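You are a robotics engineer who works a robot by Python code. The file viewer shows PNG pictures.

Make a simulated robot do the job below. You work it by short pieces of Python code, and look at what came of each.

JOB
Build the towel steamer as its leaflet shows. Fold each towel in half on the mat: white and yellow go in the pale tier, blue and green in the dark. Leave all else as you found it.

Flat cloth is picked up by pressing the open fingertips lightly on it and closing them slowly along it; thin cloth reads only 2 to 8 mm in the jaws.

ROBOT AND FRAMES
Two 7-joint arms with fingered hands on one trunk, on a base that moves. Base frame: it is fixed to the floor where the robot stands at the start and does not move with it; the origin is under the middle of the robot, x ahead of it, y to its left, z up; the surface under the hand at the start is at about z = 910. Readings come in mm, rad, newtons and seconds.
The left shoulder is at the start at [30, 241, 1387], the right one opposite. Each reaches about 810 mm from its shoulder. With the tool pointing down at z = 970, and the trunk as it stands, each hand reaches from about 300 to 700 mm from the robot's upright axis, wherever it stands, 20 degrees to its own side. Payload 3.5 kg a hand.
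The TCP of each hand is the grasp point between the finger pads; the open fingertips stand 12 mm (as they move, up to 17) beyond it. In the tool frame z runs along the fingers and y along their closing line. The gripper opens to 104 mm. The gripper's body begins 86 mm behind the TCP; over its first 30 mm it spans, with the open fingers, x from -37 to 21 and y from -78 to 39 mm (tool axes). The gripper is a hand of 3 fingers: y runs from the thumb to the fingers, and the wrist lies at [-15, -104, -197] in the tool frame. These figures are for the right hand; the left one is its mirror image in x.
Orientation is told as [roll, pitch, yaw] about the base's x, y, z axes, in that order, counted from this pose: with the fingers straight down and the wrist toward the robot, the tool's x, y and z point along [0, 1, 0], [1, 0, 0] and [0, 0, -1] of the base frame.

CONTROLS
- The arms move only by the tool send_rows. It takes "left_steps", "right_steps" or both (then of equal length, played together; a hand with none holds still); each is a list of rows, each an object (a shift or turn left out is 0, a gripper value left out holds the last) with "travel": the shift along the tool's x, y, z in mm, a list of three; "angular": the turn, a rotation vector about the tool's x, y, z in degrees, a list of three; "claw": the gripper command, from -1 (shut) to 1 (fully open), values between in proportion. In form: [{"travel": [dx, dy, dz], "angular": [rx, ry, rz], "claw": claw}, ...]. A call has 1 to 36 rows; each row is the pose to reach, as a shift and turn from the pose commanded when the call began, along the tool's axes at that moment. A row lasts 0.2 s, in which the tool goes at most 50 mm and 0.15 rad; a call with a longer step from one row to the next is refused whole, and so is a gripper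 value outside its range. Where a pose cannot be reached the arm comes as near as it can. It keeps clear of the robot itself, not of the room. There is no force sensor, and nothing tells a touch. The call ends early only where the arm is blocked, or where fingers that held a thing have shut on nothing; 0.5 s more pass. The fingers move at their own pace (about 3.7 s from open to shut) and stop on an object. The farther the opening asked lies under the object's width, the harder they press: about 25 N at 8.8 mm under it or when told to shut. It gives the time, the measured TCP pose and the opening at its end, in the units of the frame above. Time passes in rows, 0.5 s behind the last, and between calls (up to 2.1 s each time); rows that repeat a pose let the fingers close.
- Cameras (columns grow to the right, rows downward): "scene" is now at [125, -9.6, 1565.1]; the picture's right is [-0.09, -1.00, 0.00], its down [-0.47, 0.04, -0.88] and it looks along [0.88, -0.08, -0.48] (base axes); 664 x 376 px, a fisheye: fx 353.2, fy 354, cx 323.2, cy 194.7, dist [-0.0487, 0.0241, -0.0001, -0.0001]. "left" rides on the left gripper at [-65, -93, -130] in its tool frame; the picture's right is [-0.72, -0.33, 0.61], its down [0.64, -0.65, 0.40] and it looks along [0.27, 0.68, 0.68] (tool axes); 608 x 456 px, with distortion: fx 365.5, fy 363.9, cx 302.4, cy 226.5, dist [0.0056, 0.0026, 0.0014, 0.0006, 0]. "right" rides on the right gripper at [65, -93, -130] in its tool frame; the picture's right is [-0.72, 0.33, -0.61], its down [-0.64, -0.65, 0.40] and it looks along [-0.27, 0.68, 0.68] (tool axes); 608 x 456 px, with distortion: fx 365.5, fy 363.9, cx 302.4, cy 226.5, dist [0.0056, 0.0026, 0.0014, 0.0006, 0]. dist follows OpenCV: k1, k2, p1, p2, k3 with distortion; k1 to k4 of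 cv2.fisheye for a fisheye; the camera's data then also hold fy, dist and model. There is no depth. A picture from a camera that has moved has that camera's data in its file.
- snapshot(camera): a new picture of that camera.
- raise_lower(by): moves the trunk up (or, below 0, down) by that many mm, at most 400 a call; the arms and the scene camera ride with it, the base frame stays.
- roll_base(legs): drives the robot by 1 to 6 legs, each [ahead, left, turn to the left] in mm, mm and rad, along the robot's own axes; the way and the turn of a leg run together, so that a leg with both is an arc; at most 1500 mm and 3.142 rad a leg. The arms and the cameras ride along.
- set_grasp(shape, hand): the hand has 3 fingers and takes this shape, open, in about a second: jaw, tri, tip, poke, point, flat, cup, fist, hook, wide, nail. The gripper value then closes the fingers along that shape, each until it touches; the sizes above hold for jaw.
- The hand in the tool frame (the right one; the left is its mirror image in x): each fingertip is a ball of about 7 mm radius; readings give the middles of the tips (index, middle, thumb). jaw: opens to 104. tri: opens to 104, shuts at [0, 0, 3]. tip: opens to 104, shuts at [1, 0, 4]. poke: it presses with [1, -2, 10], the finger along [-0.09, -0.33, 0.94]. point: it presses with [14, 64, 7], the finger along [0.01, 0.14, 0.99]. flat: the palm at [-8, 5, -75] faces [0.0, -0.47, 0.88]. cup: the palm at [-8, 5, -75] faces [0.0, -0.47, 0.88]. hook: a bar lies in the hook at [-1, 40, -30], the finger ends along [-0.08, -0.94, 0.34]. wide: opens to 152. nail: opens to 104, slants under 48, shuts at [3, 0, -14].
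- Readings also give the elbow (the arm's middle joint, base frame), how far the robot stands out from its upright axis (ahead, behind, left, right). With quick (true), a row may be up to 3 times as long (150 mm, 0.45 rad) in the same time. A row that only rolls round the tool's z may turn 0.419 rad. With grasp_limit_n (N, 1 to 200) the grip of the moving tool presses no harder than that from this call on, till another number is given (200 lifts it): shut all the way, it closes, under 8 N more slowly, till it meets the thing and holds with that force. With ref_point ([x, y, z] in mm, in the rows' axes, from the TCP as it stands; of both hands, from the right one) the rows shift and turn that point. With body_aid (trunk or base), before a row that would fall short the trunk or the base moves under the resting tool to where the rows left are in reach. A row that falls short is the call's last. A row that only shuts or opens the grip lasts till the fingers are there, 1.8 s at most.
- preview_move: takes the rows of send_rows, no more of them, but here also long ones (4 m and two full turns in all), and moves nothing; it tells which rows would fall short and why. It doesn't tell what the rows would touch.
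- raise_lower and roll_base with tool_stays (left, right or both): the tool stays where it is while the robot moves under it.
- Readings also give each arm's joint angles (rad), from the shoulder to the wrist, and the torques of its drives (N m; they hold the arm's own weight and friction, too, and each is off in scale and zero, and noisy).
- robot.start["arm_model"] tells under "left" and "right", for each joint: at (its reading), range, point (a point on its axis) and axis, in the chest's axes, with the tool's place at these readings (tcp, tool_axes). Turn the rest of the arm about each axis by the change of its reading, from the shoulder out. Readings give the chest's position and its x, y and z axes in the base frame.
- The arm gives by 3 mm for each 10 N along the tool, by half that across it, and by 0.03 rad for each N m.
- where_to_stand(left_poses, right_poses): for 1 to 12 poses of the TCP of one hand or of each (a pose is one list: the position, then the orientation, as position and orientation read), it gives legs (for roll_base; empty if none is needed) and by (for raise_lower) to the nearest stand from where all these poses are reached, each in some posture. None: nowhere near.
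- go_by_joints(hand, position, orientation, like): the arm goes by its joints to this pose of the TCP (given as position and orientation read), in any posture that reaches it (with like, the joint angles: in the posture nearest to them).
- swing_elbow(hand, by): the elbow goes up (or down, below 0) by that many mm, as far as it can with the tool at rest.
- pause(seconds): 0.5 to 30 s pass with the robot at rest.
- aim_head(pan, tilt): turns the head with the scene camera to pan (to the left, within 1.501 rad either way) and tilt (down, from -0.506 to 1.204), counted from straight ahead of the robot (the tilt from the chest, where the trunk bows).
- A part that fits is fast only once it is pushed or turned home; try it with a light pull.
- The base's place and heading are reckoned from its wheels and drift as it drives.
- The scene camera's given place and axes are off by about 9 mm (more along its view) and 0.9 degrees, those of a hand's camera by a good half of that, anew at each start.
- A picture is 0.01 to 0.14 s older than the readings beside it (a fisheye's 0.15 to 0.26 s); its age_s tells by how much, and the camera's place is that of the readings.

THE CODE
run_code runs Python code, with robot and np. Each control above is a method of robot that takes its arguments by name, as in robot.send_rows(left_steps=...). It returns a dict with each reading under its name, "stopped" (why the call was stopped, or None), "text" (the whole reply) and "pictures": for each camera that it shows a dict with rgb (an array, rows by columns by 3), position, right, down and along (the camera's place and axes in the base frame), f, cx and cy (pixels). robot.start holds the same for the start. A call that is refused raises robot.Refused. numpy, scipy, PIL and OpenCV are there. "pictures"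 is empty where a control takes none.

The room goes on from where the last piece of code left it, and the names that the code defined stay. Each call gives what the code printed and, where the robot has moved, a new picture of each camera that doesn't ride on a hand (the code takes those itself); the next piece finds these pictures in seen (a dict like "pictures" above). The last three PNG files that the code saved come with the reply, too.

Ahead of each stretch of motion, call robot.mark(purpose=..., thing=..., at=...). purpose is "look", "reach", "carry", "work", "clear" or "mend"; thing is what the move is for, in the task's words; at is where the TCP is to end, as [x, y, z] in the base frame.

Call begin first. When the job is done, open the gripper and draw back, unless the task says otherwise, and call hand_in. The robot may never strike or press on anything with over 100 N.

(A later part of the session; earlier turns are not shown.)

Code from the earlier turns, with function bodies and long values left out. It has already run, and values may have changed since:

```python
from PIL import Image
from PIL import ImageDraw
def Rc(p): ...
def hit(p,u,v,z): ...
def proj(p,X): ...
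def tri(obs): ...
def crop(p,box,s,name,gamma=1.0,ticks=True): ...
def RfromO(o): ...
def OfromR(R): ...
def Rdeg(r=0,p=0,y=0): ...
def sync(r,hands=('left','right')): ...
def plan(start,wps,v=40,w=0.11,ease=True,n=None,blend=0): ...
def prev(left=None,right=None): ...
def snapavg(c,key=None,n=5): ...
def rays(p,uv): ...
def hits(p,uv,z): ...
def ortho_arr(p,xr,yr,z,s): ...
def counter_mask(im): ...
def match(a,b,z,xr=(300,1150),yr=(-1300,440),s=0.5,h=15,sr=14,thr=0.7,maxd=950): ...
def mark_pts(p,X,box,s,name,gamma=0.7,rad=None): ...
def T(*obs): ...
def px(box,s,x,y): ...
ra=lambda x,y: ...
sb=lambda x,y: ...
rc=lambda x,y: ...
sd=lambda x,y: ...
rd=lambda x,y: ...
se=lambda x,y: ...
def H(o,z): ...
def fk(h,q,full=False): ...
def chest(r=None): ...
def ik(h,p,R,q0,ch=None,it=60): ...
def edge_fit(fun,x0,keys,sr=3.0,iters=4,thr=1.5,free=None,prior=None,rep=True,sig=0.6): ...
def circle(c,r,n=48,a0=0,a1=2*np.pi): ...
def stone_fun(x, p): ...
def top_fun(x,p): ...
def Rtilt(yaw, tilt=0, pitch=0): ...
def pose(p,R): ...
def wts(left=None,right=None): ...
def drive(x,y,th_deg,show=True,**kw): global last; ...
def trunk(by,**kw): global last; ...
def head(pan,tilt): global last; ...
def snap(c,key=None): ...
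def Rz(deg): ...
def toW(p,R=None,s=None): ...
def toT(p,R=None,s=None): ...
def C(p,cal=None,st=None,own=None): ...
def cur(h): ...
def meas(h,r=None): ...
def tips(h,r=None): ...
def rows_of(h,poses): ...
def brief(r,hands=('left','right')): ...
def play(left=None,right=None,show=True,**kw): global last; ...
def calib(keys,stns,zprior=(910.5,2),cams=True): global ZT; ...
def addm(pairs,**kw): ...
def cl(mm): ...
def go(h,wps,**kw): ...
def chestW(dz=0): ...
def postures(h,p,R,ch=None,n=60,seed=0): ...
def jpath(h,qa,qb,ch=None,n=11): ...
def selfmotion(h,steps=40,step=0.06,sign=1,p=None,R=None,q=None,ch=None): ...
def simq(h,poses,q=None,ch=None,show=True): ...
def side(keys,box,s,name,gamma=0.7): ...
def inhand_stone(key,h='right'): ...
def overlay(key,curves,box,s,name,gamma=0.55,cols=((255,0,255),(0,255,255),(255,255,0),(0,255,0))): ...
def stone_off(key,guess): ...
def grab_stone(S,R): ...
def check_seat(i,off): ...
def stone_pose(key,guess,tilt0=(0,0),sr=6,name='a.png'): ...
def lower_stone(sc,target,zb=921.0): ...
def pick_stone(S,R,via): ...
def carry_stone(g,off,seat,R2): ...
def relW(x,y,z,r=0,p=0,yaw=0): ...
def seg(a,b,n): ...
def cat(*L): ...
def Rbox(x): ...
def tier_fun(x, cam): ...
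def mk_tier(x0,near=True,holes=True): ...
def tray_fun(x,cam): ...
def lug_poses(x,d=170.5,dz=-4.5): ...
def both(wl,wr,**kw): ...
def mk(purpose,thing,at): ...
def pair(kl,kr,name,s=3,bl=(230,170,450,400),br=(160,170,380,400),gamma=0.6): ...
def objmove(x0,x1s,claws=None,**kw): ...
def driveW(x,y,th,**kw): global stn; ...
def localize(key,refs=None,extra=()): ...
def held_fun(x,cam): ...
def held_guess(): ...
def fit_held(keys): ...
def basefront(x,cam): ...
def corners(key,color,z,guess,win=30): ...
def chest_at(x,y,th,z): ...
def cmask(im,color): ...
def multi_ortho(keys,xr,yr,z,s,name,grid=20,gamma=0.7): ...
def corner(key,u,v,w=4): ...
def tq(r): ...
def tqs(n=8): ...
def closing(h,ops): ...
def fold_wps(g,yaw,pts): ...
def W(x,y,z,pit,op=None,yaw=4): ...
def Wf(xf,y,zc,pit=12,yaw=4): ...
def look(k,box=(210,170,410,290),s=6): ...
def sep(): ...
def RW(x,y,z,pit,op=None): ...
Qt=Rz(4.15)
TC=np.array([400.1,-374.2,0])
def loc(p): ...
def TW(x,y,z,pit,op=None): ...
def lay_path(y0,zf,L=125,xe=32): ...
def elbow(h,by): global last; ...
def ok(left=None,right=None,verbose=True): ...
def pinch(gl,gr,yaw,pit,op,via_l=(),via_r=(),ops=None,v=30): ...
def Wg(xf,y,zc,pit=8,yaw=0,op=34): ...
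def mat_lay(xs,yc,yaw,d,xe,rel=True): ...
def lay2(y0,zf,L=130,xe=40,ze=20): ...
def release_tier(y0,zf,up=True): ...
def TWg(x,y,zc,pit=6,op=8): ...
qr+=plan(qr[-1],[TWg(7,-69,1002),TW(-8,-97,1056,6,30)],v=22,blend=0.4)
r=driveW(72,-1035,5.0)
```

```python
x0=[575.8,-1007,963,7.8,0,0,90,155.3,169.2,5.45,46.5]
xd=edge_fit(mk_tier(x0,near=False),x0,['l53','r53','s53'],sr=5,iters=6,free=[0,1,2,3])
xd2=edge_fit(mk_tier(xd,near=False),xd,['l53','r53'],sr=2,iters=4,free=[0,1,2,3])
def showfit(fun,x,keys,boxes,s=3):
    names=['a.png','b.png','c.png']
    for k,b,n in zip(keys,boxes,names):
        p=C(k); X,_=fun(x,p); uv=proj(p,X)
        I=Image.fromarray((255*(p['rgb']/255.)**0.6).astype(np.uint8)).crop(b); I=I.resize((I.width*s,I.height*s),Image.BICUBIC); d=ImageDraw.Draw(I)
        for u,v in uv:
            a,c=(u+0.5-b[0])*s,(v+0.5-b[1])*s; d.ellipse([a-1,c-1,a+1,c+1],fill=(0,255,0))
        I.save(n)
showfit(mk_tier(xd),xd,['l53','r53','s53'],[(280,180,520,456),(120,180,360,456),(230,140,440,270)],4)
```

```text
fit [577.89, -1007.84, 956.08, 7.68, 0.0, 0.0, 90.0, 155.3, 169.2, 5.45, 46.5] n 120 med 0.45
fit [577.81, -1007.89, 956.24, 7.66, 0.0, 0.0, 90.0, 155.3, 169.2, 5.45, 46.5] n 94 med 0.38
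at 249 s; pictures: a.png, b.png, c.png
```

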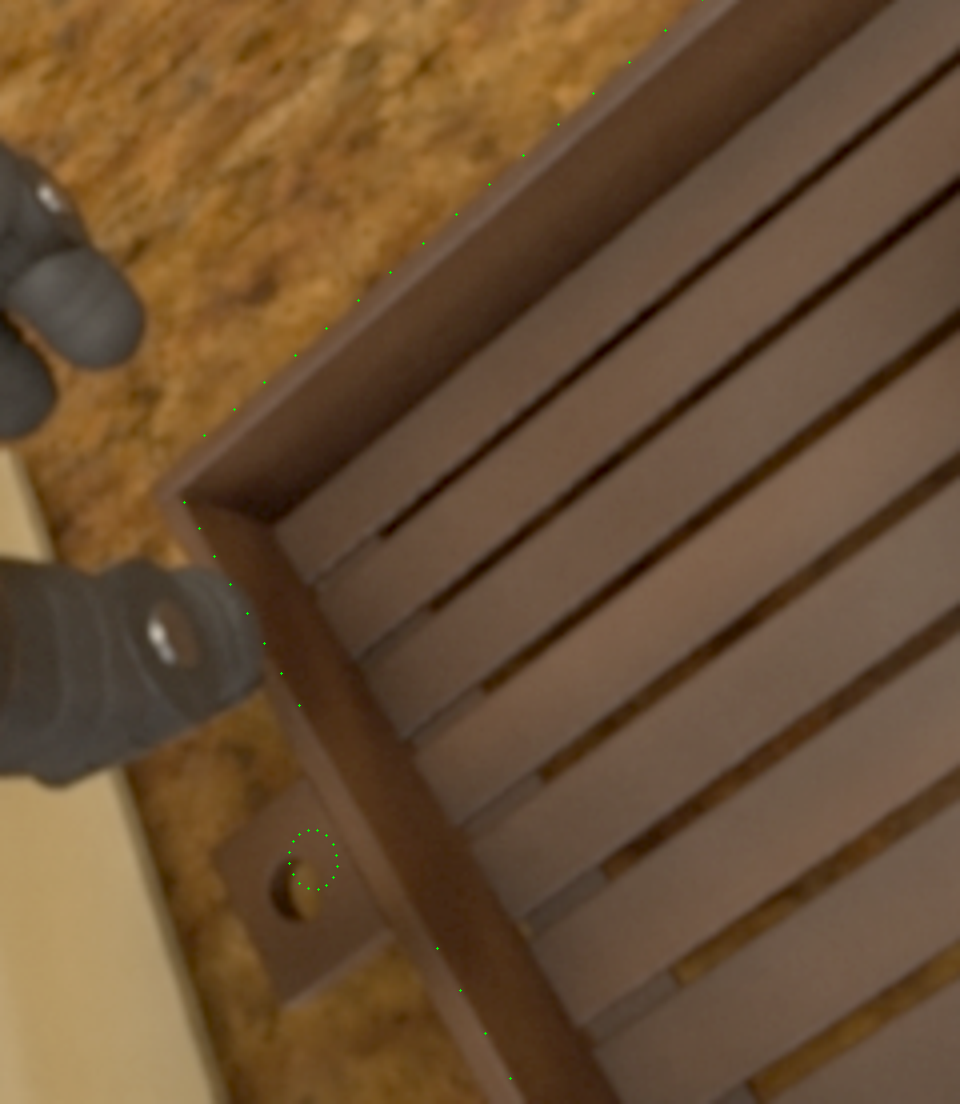

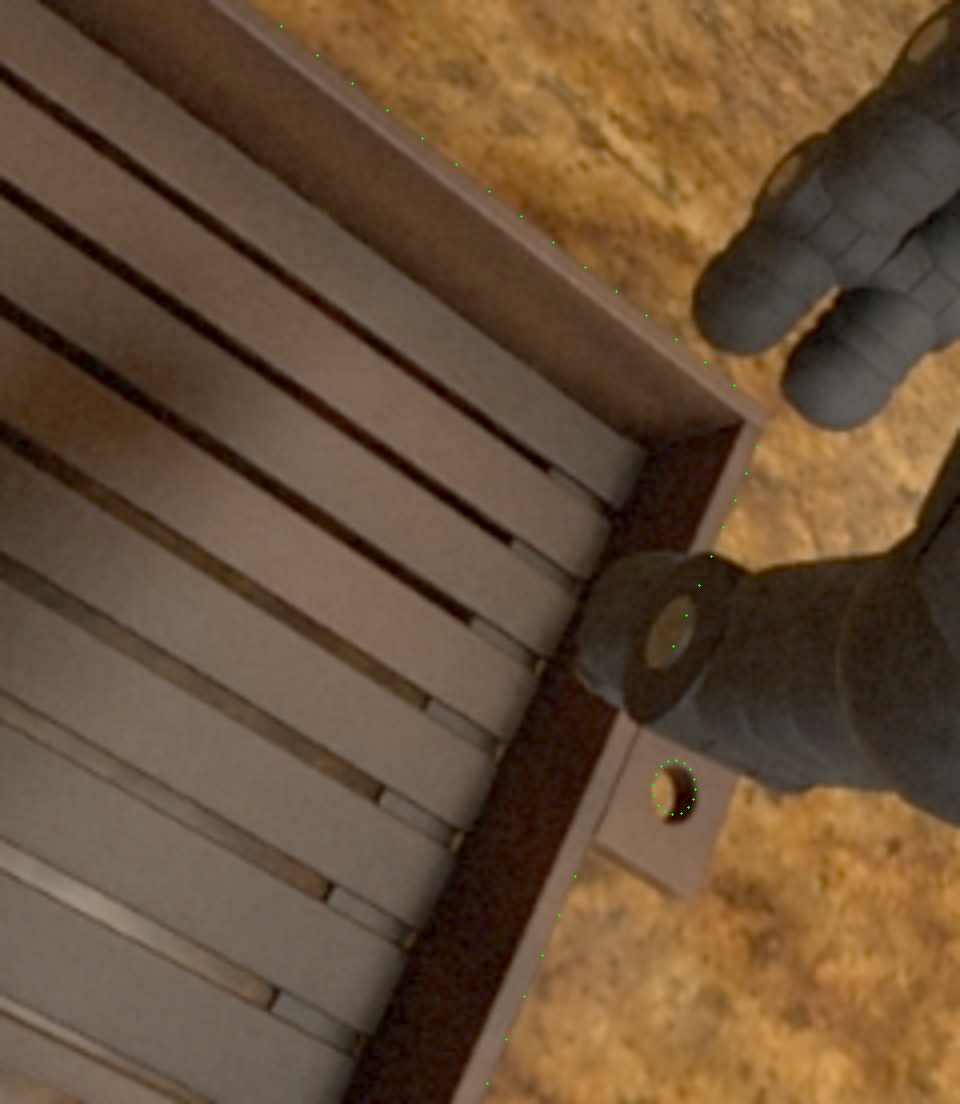

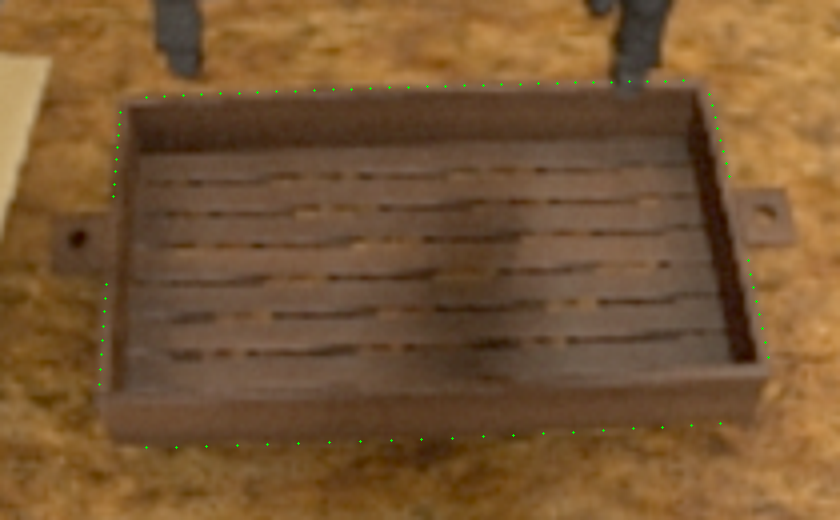

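```python
print(T(('l53',354,401.5),('s53',249,199.2)),T(('r53',288,378.2),('s53',421,192.6)))
print(T(('l53',318.2,303.2),('s53',259,164.2)),T(('r53',311.5,283.2),('s53',405.7,159.7)))
for z in (958,961,963):
    a=hit(C('l53'),354,401.5,z); b=hit(C('r53'),288,378.2,z); print(z,a,b,np.linalg.norm(a-b),(a+b)/2,np.degrees(np.arctan2(b[0]-a[0],a[1]-b[1])))
x0=[572,-1005.5,963,7.9,0,0,90,155.3,169.2,5.45,46.5]
xd=edge_fit(mk_tier(x0,near=False),x0,['l53','r53','s53'],sr=2.5,iters=6,free=[0,1,2,3])
showfit(mk_tier(xd),xd,['l53','r53','s53'],[(280,180,520,456),(120,180,360,456),(230,140,440,270)],3)
```

```text
(array([ 549.44, -840.69,  966.67]), [0.6, 0.6]) (array([  597.45, -1173.74,   962.47]), [1.1, 1.1])
(array([ 635.5 , -843.53,  968.91]), [0.3, 0.3]) (array([  686.72, -1148.62,   956.74]), [0.1, 0.1])
958 [ 551.53 -835.64  958.  ] [  598.41 -1175.16   958.  ] 342.74311505692367 [  574.97 -1005.4    958.  ] 7.862145077001801
961 [ 550.89 -837.18  961.  ] [  597.25 -1173.51   961.  ] 339.5110825481773 [  574.07 -1005.34   961.  ] 7.847500015880642
963 [ 550.47 -838.21  963.  ] [  596.47 -1172.41   963.  ] 337.35640672884074 [  573.47 -1005.31   963.  ] 7.837580746053715
fit [573.44, -1004.98, 962.77, 7.86, 0.0, 0.0, 90.0, 155.3, 169.2, 5.45, 46.5] n 133 med 0.47
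at 249 s; pictures: a.png, b.png, c.png
```

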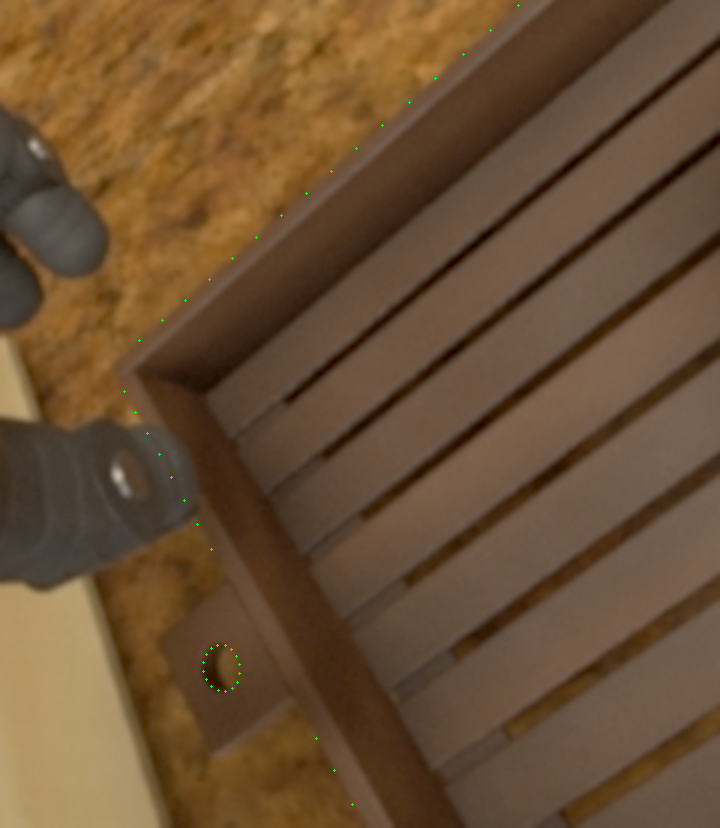

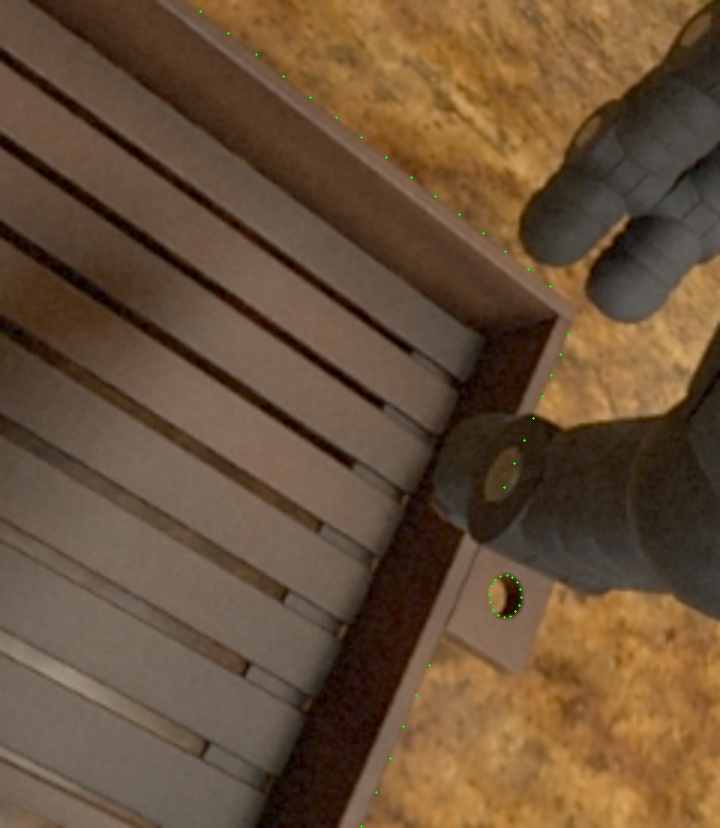

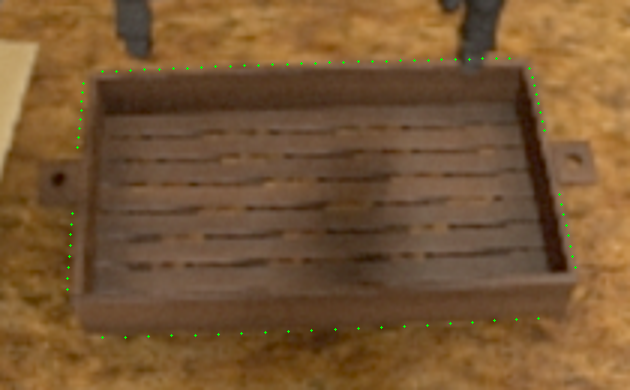

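```python
xd=edge_fit(mk_tier(xd,near=False),xd,['l53','r53'],sr=2,iters=4,free=[0,1,2,3])
G=lug_poses(xd)
ql,qr=both(*[[(G[h][0]+[0,0,60],G[h][1],cl(56)),(G[h][0]+[0,0,24],G[h][1],cl(56))] for h in ('left','right')],v=32,blend=0.5)
ok(ql,qr)
mk('reach','dark tier',G['right'][0])
r=play(ql,qr); tq(r)
look('54',(200,100,460,260),4)
xe=edge_fit(held_fun,list(xd[:4])+[0,0],['l54','r54'],sr=3,iters=5,free=[0,1,2,3])
showfit(held_fun,xe,['l54','r54'],[(200,150,520,456),(90,150,410,456)],3)
```

```text
fit [573.42, -1004.93, 962.85, 7.85, 0.0, 0.0, 90.0, 155.3, 169.2, 5.45, 46.5] n 105 med 0.3
left elbow wall gap 1064 min z 1125
right elbow min z 1165 end [  280. -1381.  1165.]
t 252.1 stopped: None
  left W [ 549.86 -836.69  983.3 ] [0.  0.2 7.9] open 54.4 elbow [209.0, -686.0, 1136.0] q [0.456, 0.335, -0.684, 1.705, 0.094, -1.347, 0.763]
  right W [  596.84 -1173.12   982.5 ] [-0.1 -0.1  7.8] open 53.8 elbow [266.0, -1380.0, 1163.0] q [0.52, 0.52, -0.719, 1.66, 0.318, -1.183, 0.667]
  tq [11.66, -0.29, 3.67, 3.9, -0.4, 0.37, -0.06] [9.64, 1.95, 3.5, 4.33, -0.35, 0.41, 0.01]
fit [572.92, -1005.12, 963.73, 7.8, 0.0, 0.0] n 141 med 0.35
at 252 s; pictures: scene, a.png, b.png
```

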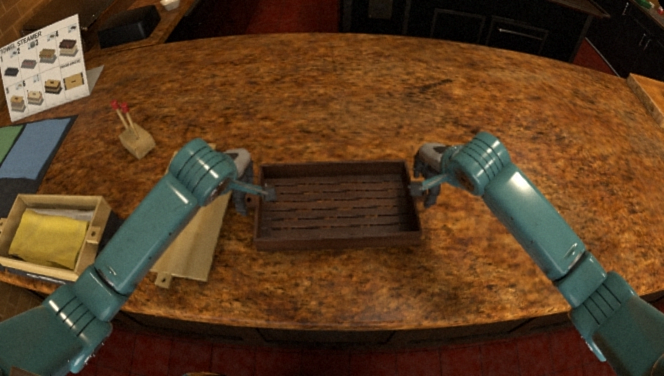

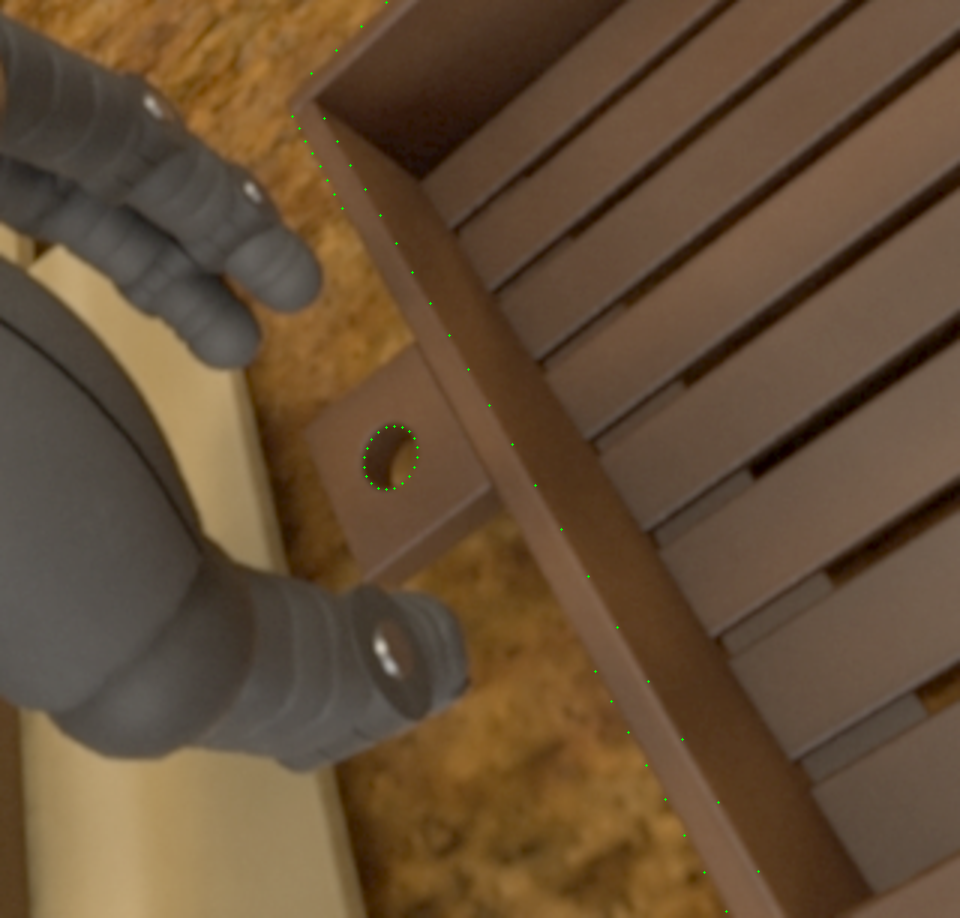

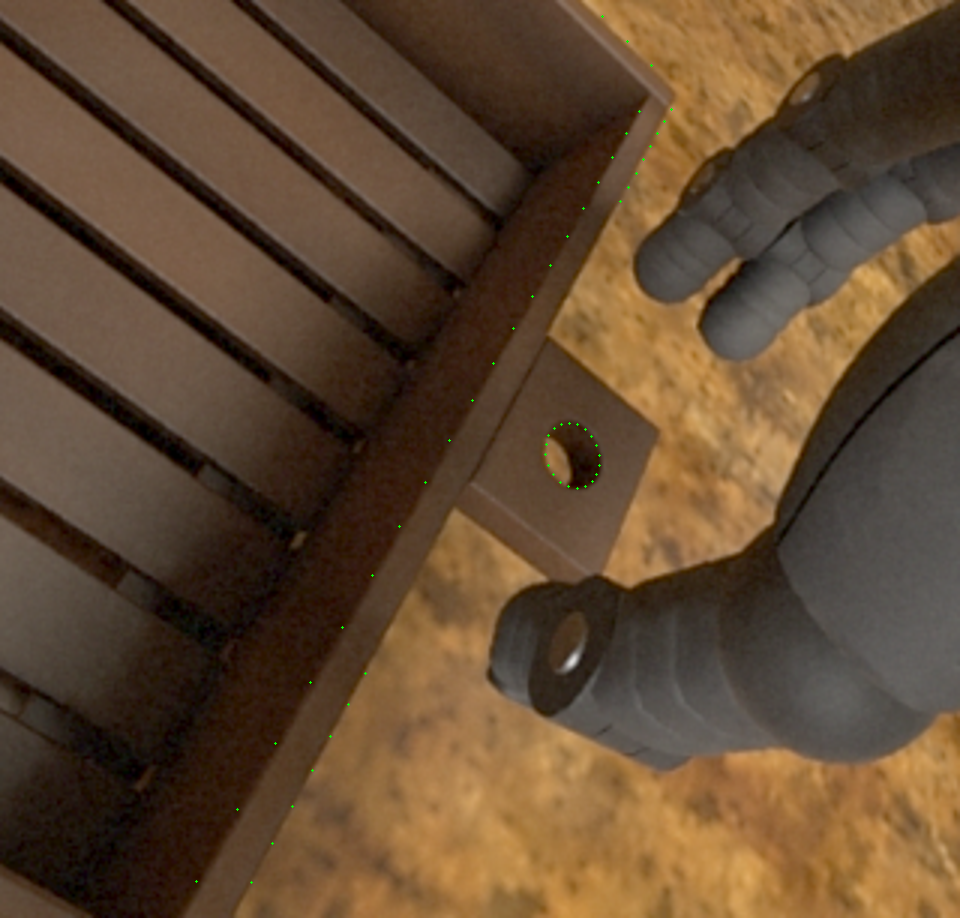

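```python
xd=[573.1,-1005.0,963.0,7.82]
G=lug_poses(xd)
ql,qr=both(*[[(G[h][0],G[h][1],cl(56))] for h in ('left','right')],v=14)
for q in (ql,qr): q+=[(q[-1][0],q[-1][1],cl(o)) for o in (42,18,18)]
ok(ql,qr)
r=play(ql,qr,grasp_limit_n=18); tq(r); print(r['left_fingertips'],r['right_fingertips'])
look('55',(200,100,460,260),4)
xe=fit_held(['l55','r55'])
```

```text
left elbow wall gap 1044 min z 1133
right elbow min z 1158 end [  274. -1375.  1158.]
t 255.2 stopped: None
  left W [ 550.05 -835.99  958.8 ] [0.  0.1 7.9] open 27.8 elbow [203.0, -689.0, 1132.0] q [0.433, 0.326, -0.695, 1.641, 0.07, -1.271, 0.771]
  right W [  596.65 -1173.73   958.5 ] [-0.1 -0.2  7.8] open 29.1 elbow [261.0, -1376.0, 1157.0] q [0.496, 0.503, -0.728, 1.599, 0.288, -1.114, 0.667]
  tq [11.56, 0.64, 3.49, 4.38, -0.4, 0.61, -0.01] [9.42, 1.61, 3.22, 5.17, -0.38, 0.32, 0.05]
[[-5.9, 19.9, 4.8], [11.7, 21.3, 4.5], [0.6, -21.1, 3.1]] [[6.5, 19.7, 3.9], [-11.1, 21.6, 4.0], [0.6, -20.2, 2.2]]
fit [571.29, -1005.7, 964.2, 8.06, 0.29, 0.48] n 136 med 0.25
guess [  573.35 -1004.86   963.15     7.86     0.       0.  ]
at 255 s; pictures: scene, a.png, b.png
```

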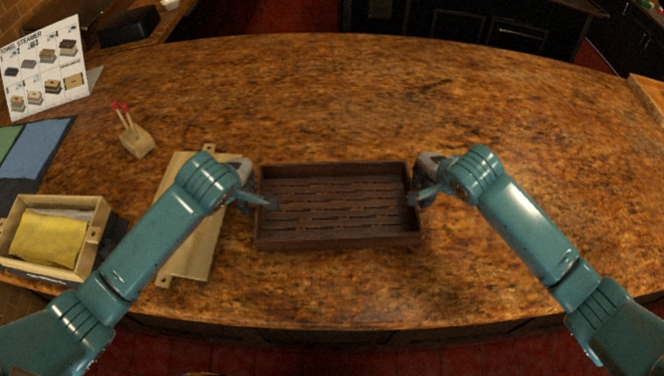

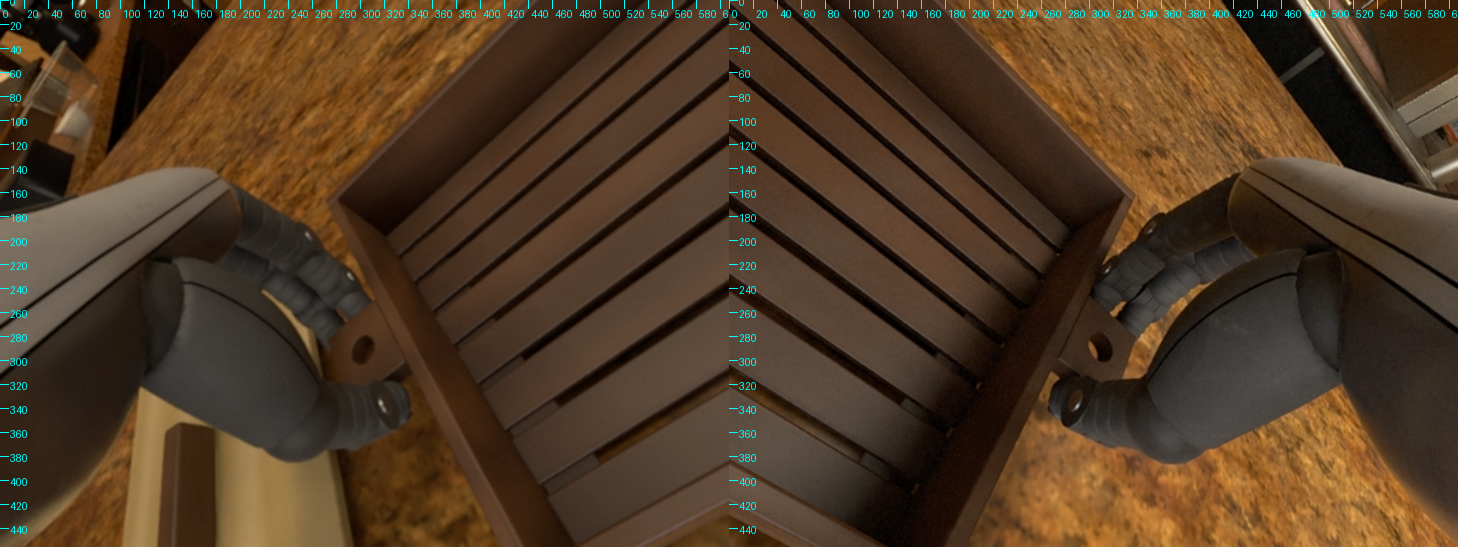

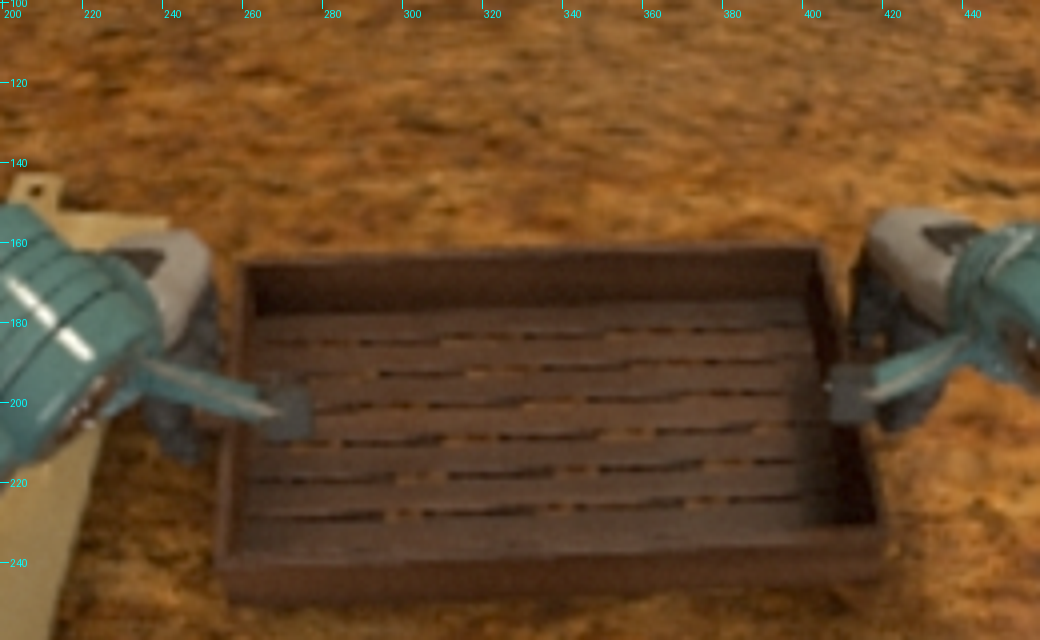

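```python
pc,Rc=relW(435,0,1082); hd=np.degrees(np.arctan2(*(relW(1,0,0)[0]-relW(0,0,0)[0])[1::-1])); print(pc,hd)
ql,qr=objmove(xd,[[xd[0],xd[1],990,xd[3]],[xd[0]-25,xd[1]+6,1055,xd[3]-1],[pc[0],pc[1],1082,hd]],v=22,blend=0.5)
ok(ql,qr)
mk('carry','dark tier',[412,-544,1046])
r=play(ql,qr); tq(r); print(r['left_fingertips'],r['right_fingertips'])
look('56',(180,100,480,300),4)
xe=fit_held(['l56','r56','s56'])
```

```text
[ 505.67 -984.14 1082.  ] 4.740058954754772
left elbow wall gap 1002 min z 1133
right elbow min z 1159 end [  273. -1392.  1167.]
t 257.4 stopped: None
  left W [ 491.37 -814.44 1077.9 ] [-0.  -0.3  5. ] open 27.5 elbow [194.0, -643.0, 1149.0] q [0.429, 0.482, -0.586, 2.145, 0.241, -1.658, 0.73]
  right W [  519.6  -1154.11  1077.5 ] [-0.1  0.   4.6] open 28.5 elbow [260.0, -1394.0, 1168.0] q [0.506, 0.567, -0.693, 2.143, 0.305, -1.632, 0.843]
  tq [11.04, 1.55, 4.48, 3.49, -0.42, 0.71, -0.02] [9.03, 0.61, 3.11, 4.9, -0.48, 0.44, 0.07]
[[-5.9, 19.9, 4.8], [11.7, 21.3, 4.5], [0.6, -21.1, 3.1]] [[6.5, 19.7, 3.9], [-11.1, 21.6, 4.0], [0.6, -20.2, 2.2]]
Traceback (most recent call last):
  File "code115", line 7, in <module>
    xe=fit_held(['l56','r56','s56'])
  File "code48", line 15, in fit_held
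    x=edge_fit(held_fun,held_guess(),keys,sr=5,iters=5,prior=[5,5,2,3,2,3]); print('guess',np.round(held_guess(),2)); return x
  File "code12", line 6, in edge_fit
    cams=[C(k) for k in keys]
          ~^^^
  File "code15", line 20, in C
    x=(cal or CAL)[p['cam']]+(p.get('own',0) if own is None else own); R=Rc(p); q=dict(p)
                                                                         ~~^^^
TypeError: 'numpy.ndarray' object is not callable
at 257 s; pictures: scene, a.png, b.png
```

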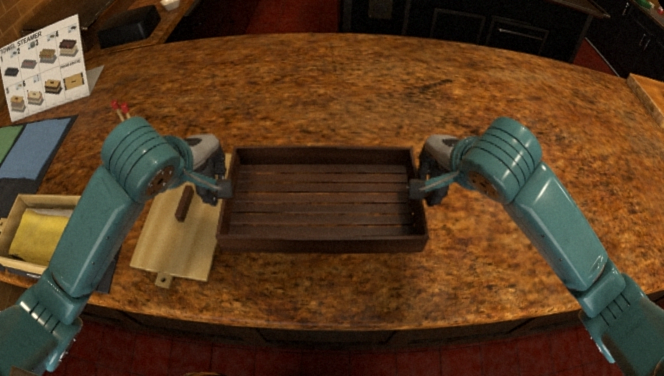

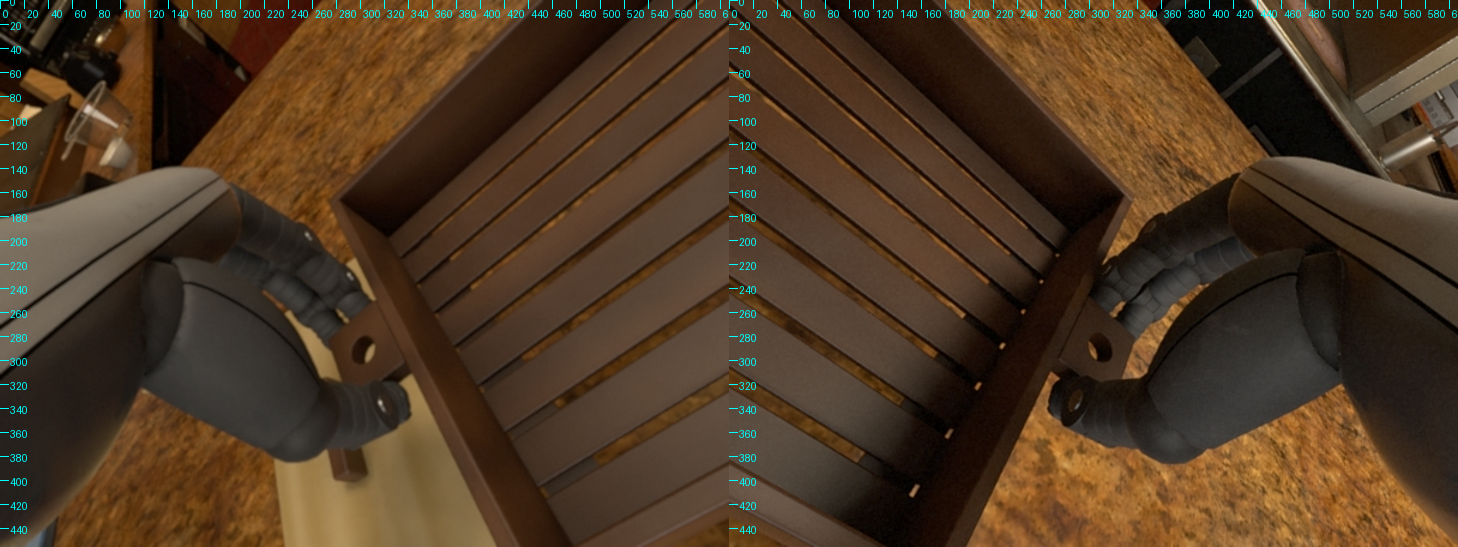

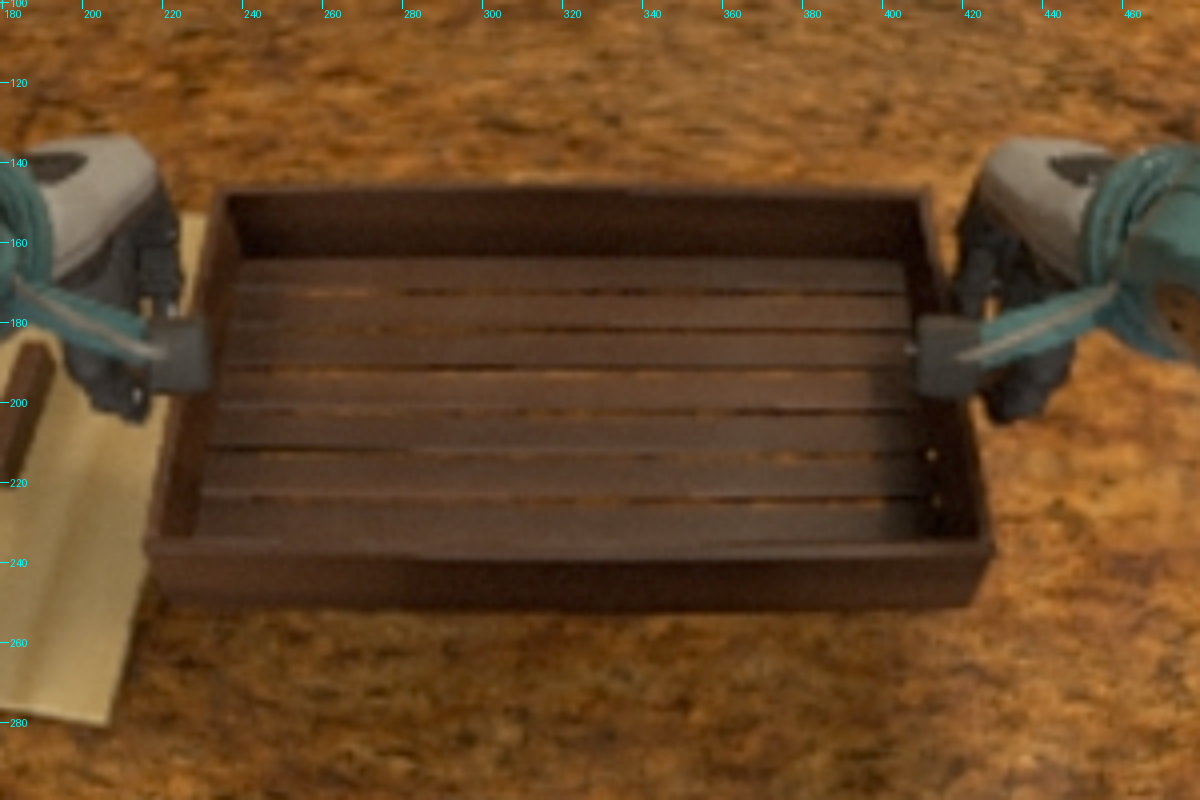

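```python
import linecache
L3=linecache.cache['code3'][2]; i=[n for n,l in enumerate(L3) if 'def Rc' in l][0]; j=i+1
while j<len(L3) and L3[j].startswith(' '): j+=1
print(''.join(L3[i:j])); exec(''.join(L3[i:j]))
xe=fit_held(['l56','r56','s56'])
xe=fit_held(['l56','r56'])
r=driveW(-32,-405.7,4.15)
look('57',(180,100,480,300),4)
localize('s57')
xh=fit_held(['l57','r57'])
```

```text
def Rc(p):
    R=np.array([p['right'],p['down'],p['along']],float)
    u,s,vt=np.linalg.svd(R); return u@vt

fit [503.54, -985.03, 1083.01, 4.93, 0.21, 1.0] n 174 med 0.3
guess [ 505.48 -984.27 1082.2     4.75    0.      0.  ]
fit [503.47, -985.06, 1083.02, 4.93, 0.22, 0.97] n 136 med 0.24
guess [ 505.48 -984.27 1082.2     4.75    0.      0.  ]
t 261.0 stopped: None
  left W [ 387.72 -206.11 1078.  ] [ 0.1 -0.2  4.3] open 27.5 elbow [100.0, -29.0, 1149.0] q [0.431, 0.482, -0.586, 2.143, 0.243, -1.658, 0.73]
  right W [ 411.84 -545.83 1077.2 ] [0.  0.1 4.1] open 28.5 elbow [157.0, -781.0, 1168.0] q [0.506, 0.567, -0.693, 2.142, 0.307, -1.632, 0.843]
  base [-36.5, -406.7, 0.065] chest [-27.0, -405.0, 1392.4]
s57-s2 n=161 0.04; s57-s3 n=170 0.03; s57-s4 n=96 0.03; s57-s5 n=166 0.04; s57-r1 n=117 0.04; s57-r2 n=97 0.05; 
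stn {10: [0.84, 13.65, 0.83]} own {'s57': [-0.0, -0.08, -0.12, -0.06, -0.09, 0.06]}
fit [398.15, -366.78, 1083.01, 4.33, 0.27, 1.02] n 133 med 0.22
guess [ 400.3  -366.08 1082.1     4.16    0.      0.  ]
at 261 s; pictures: scene, a.png, b.png
```

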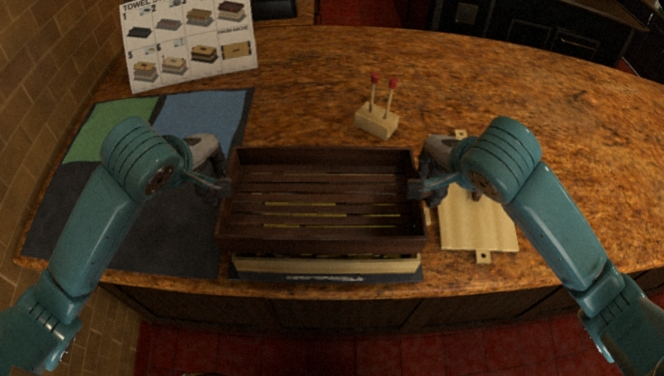

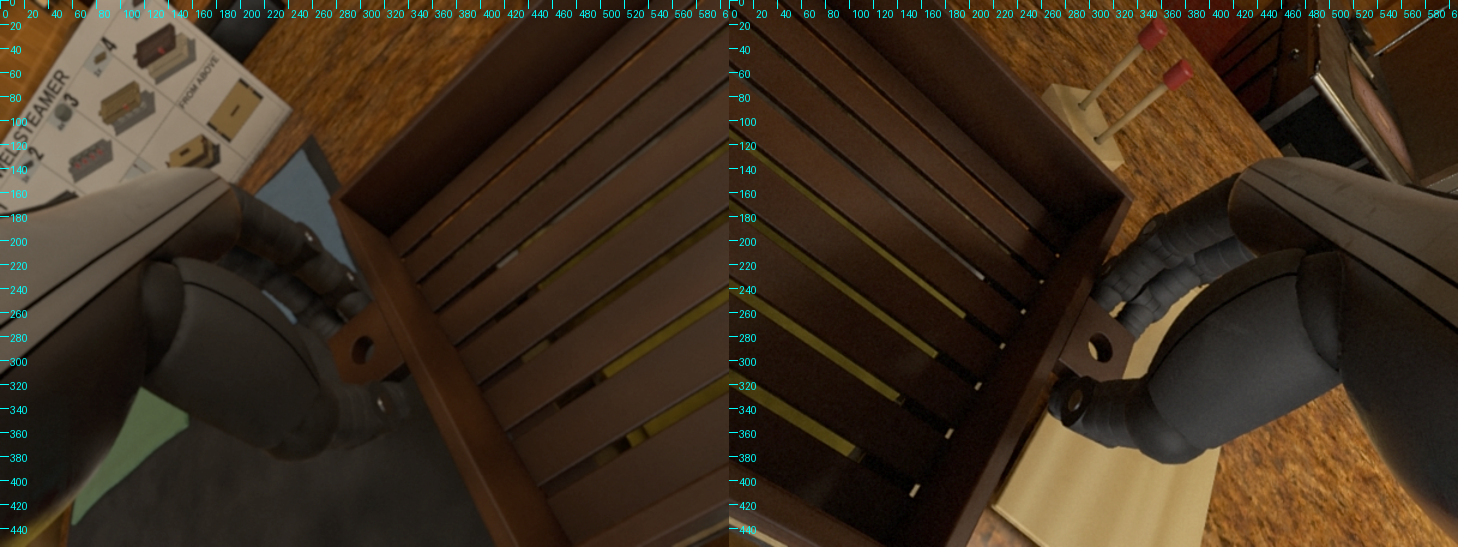

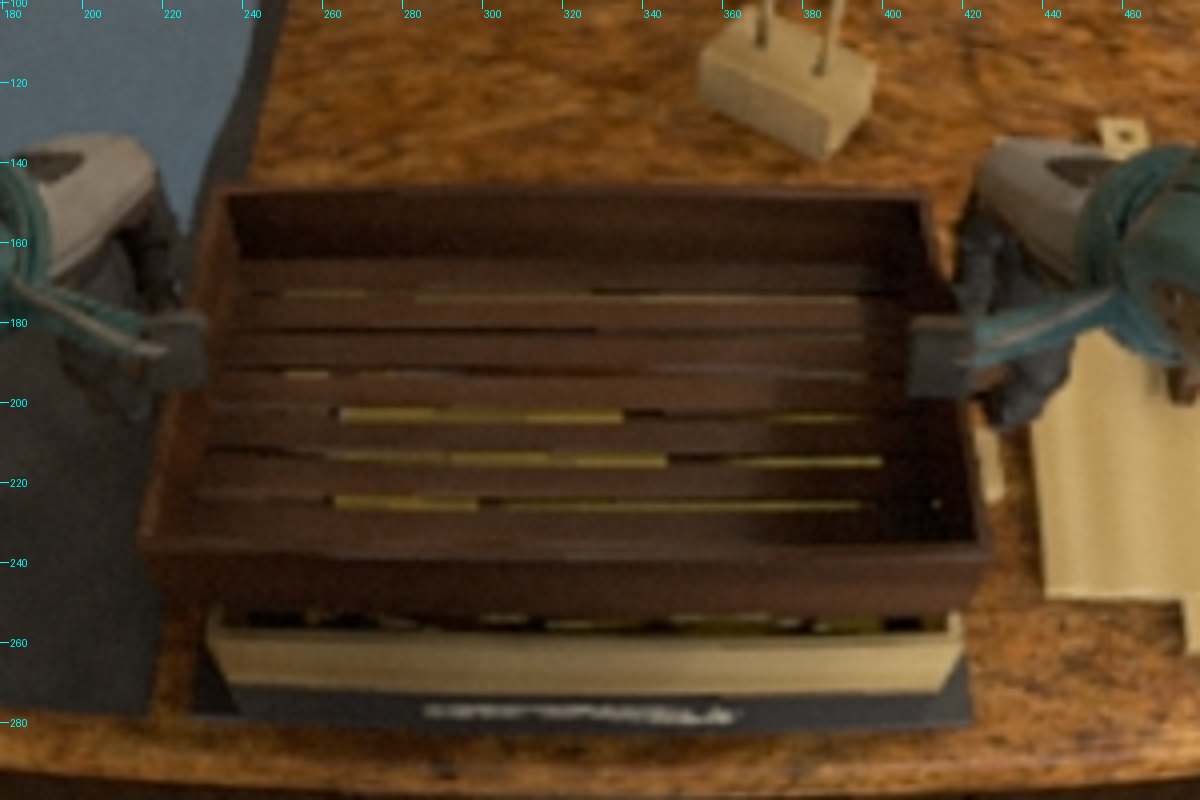

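```python
x0=[400.1,-374.2,1004.5,4.15,0,0,90,155.3,169.2,5.45,46.5]
xp=edge_fit(mk_tier(x0),x0,['l52','r52','s52'],sr=2.5,iters=5,free=[0,1,2,3])
xp_h=edge_fit(mk_tier(x0),x0,['l52','r52'],sr=2.5,iters=5,free=[0,1,2,3])
xp_s=edge_fit(mk_tier(x0),x0,['s52'],sr=2.5,iters=5,free=[0,1,3])
def palefront(x,cam):
    R=Rbox(x); X,Tg=cat(seg([-90,-148,-46.5],[-90,148,-46.5],30),seg([-90,155.3,-42],[-90,155.3,-4],10),seg([-90,-155.3,-42],[-90,-155.3,-4],10),seg([-84,-145,0],[-84,145,0],20)); return X@R.T+x[:3],Tg@R.T
xp2=edge_fit(palefront,x0[:6],['s57'],sr=2.5,iters=5,free=[0,1,3])
def darkfront(x,cam):
    R=Rbox(x); X,Tg=cat(seg([90,-148,0],[90,148,0],30),seg([-84,155.3,0],[-45,155.3,0],8),seg([55,155.3,0],[84,155.3,0],8),seg([-84,-155.3,0],[-45,-155.3,0],8),seg([55,-155.3,0],[84,-155.3,0],8),seg([-90,155.3,-42],[-90,155.3,-4],10),seg([-90,-155.3,-42],[-90,-155.3,-4],10)); return X@R.T+x[:3],Tg@R.T
xd2=edge_fit(darkfront,xh,['s57'],sr=2.5,iters=5,free=[0,1,3])
overlay('s57',[palefront(xp2,C('s57'))[0],darkfront(xd2,C('s57'))[0]],(200,130,440,290),5,'a.png')
```

```text
fit [400.53, -375.28, 1003.92, 4.07, 0.0, 0.0, 90.0, 155.3, 169.2, 5.45, 46.5] n 164 med 0.26
fit [400.54, -375.18, 1003.95, 4.07, 0.0, 0.0, 90.0, 155.3, 169.2, 5.45, 46.5] n 89 med 0.28
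fit [400.08, -376.14, 1004.5, 4.02, 0.0, 0.0, 90.0, 155.3, 169.2, 5.45, 46.5] n 77 med 0.23
fit [401.33, -375.85, 1004.5, 4.08, 0.0, 0.0] n 70 med 0.21
fit [397.84, -366.46, 1083.01, 6.66, 0.27, 1.02] n 64 med 0.47
at 261 s; pictures: a.png
```

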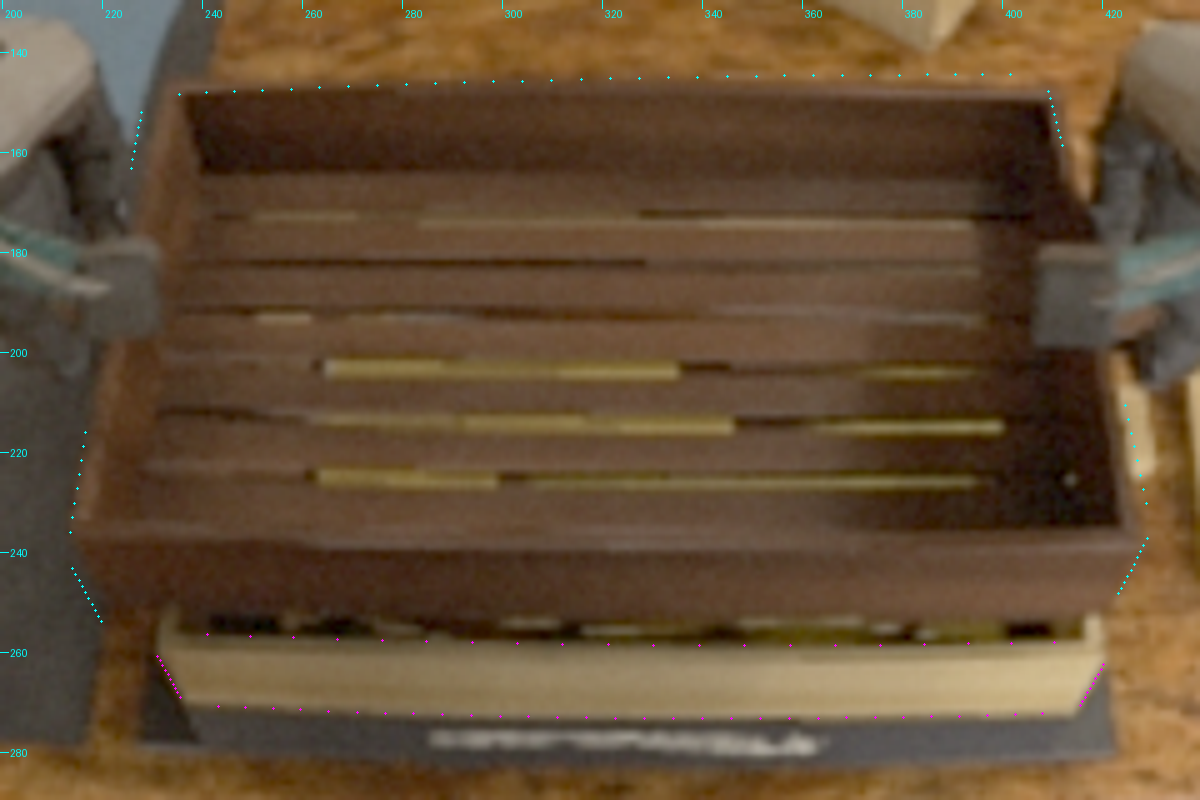

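```python
look('57',(180,100,480,300),4)
localize('s57',extra=['r57'])
xh=fit_held(['l57','r57'])
xp2=edge_fit(palefront,xp2,['s57'],sr=2.5,iters=5,free=[0,1,3])
xd2=edge_fit(darkfront,xh,['s57'],sr=2.0,iters=5,free=[0,1],thr=1.0)
overlay('s57',[palefront(xp2,C('s57'))[0],darkfront(xh,C('s57'))[0]],(200,130,440,290),5,'a.png')
showfit(held_fun,xh,['l57','r57'],[(200,100,520,456),(90,100,410,456)],3)
overlay('s57',[palefront(xp2,C('s57'))[0],darkfront(xh,C('s57'))[0]],(200,130,440,290),5,'c.png')
```

```text
s57-s2 n=161 0.04; s57-s3 n=170 0.03; s57-s4 n=96 0.03; s57-s5 n=165 0.03; s57-r1 n=118 0.04; s57-r2 n=97 0.05; r57-s57 n=44 0.04; r57-s2 n=6 0.06; r57-s3 n=5 0.07; r57-s4 n=11 0.04; 
stn {10: [1.68, 11.22, 0.75]} own {'s57': [-1.65, 0.32, -0.52, -0.05, -0.03, 0.13], 'r57': [0.79, 0.33, 1.18, 0.02, -0.05, 0.03]}
fit [398.47, -369.62, 1084.08, 4.31, 0.25, 1.38] n 134 med 0.27
guess [ 401.13 -368.44 1082.1     4.08    0.      0.  ]
fit [401.38, -375.98, 1004.5, 4.08, 0.0, 0.0] n 70 med 0.23
fit [398.35, -370.31, 1084.08, 4.31, 0.25, 1.38] n 46 med 0.34
at 261 s; pictures: a.png, b.png, c.png
```

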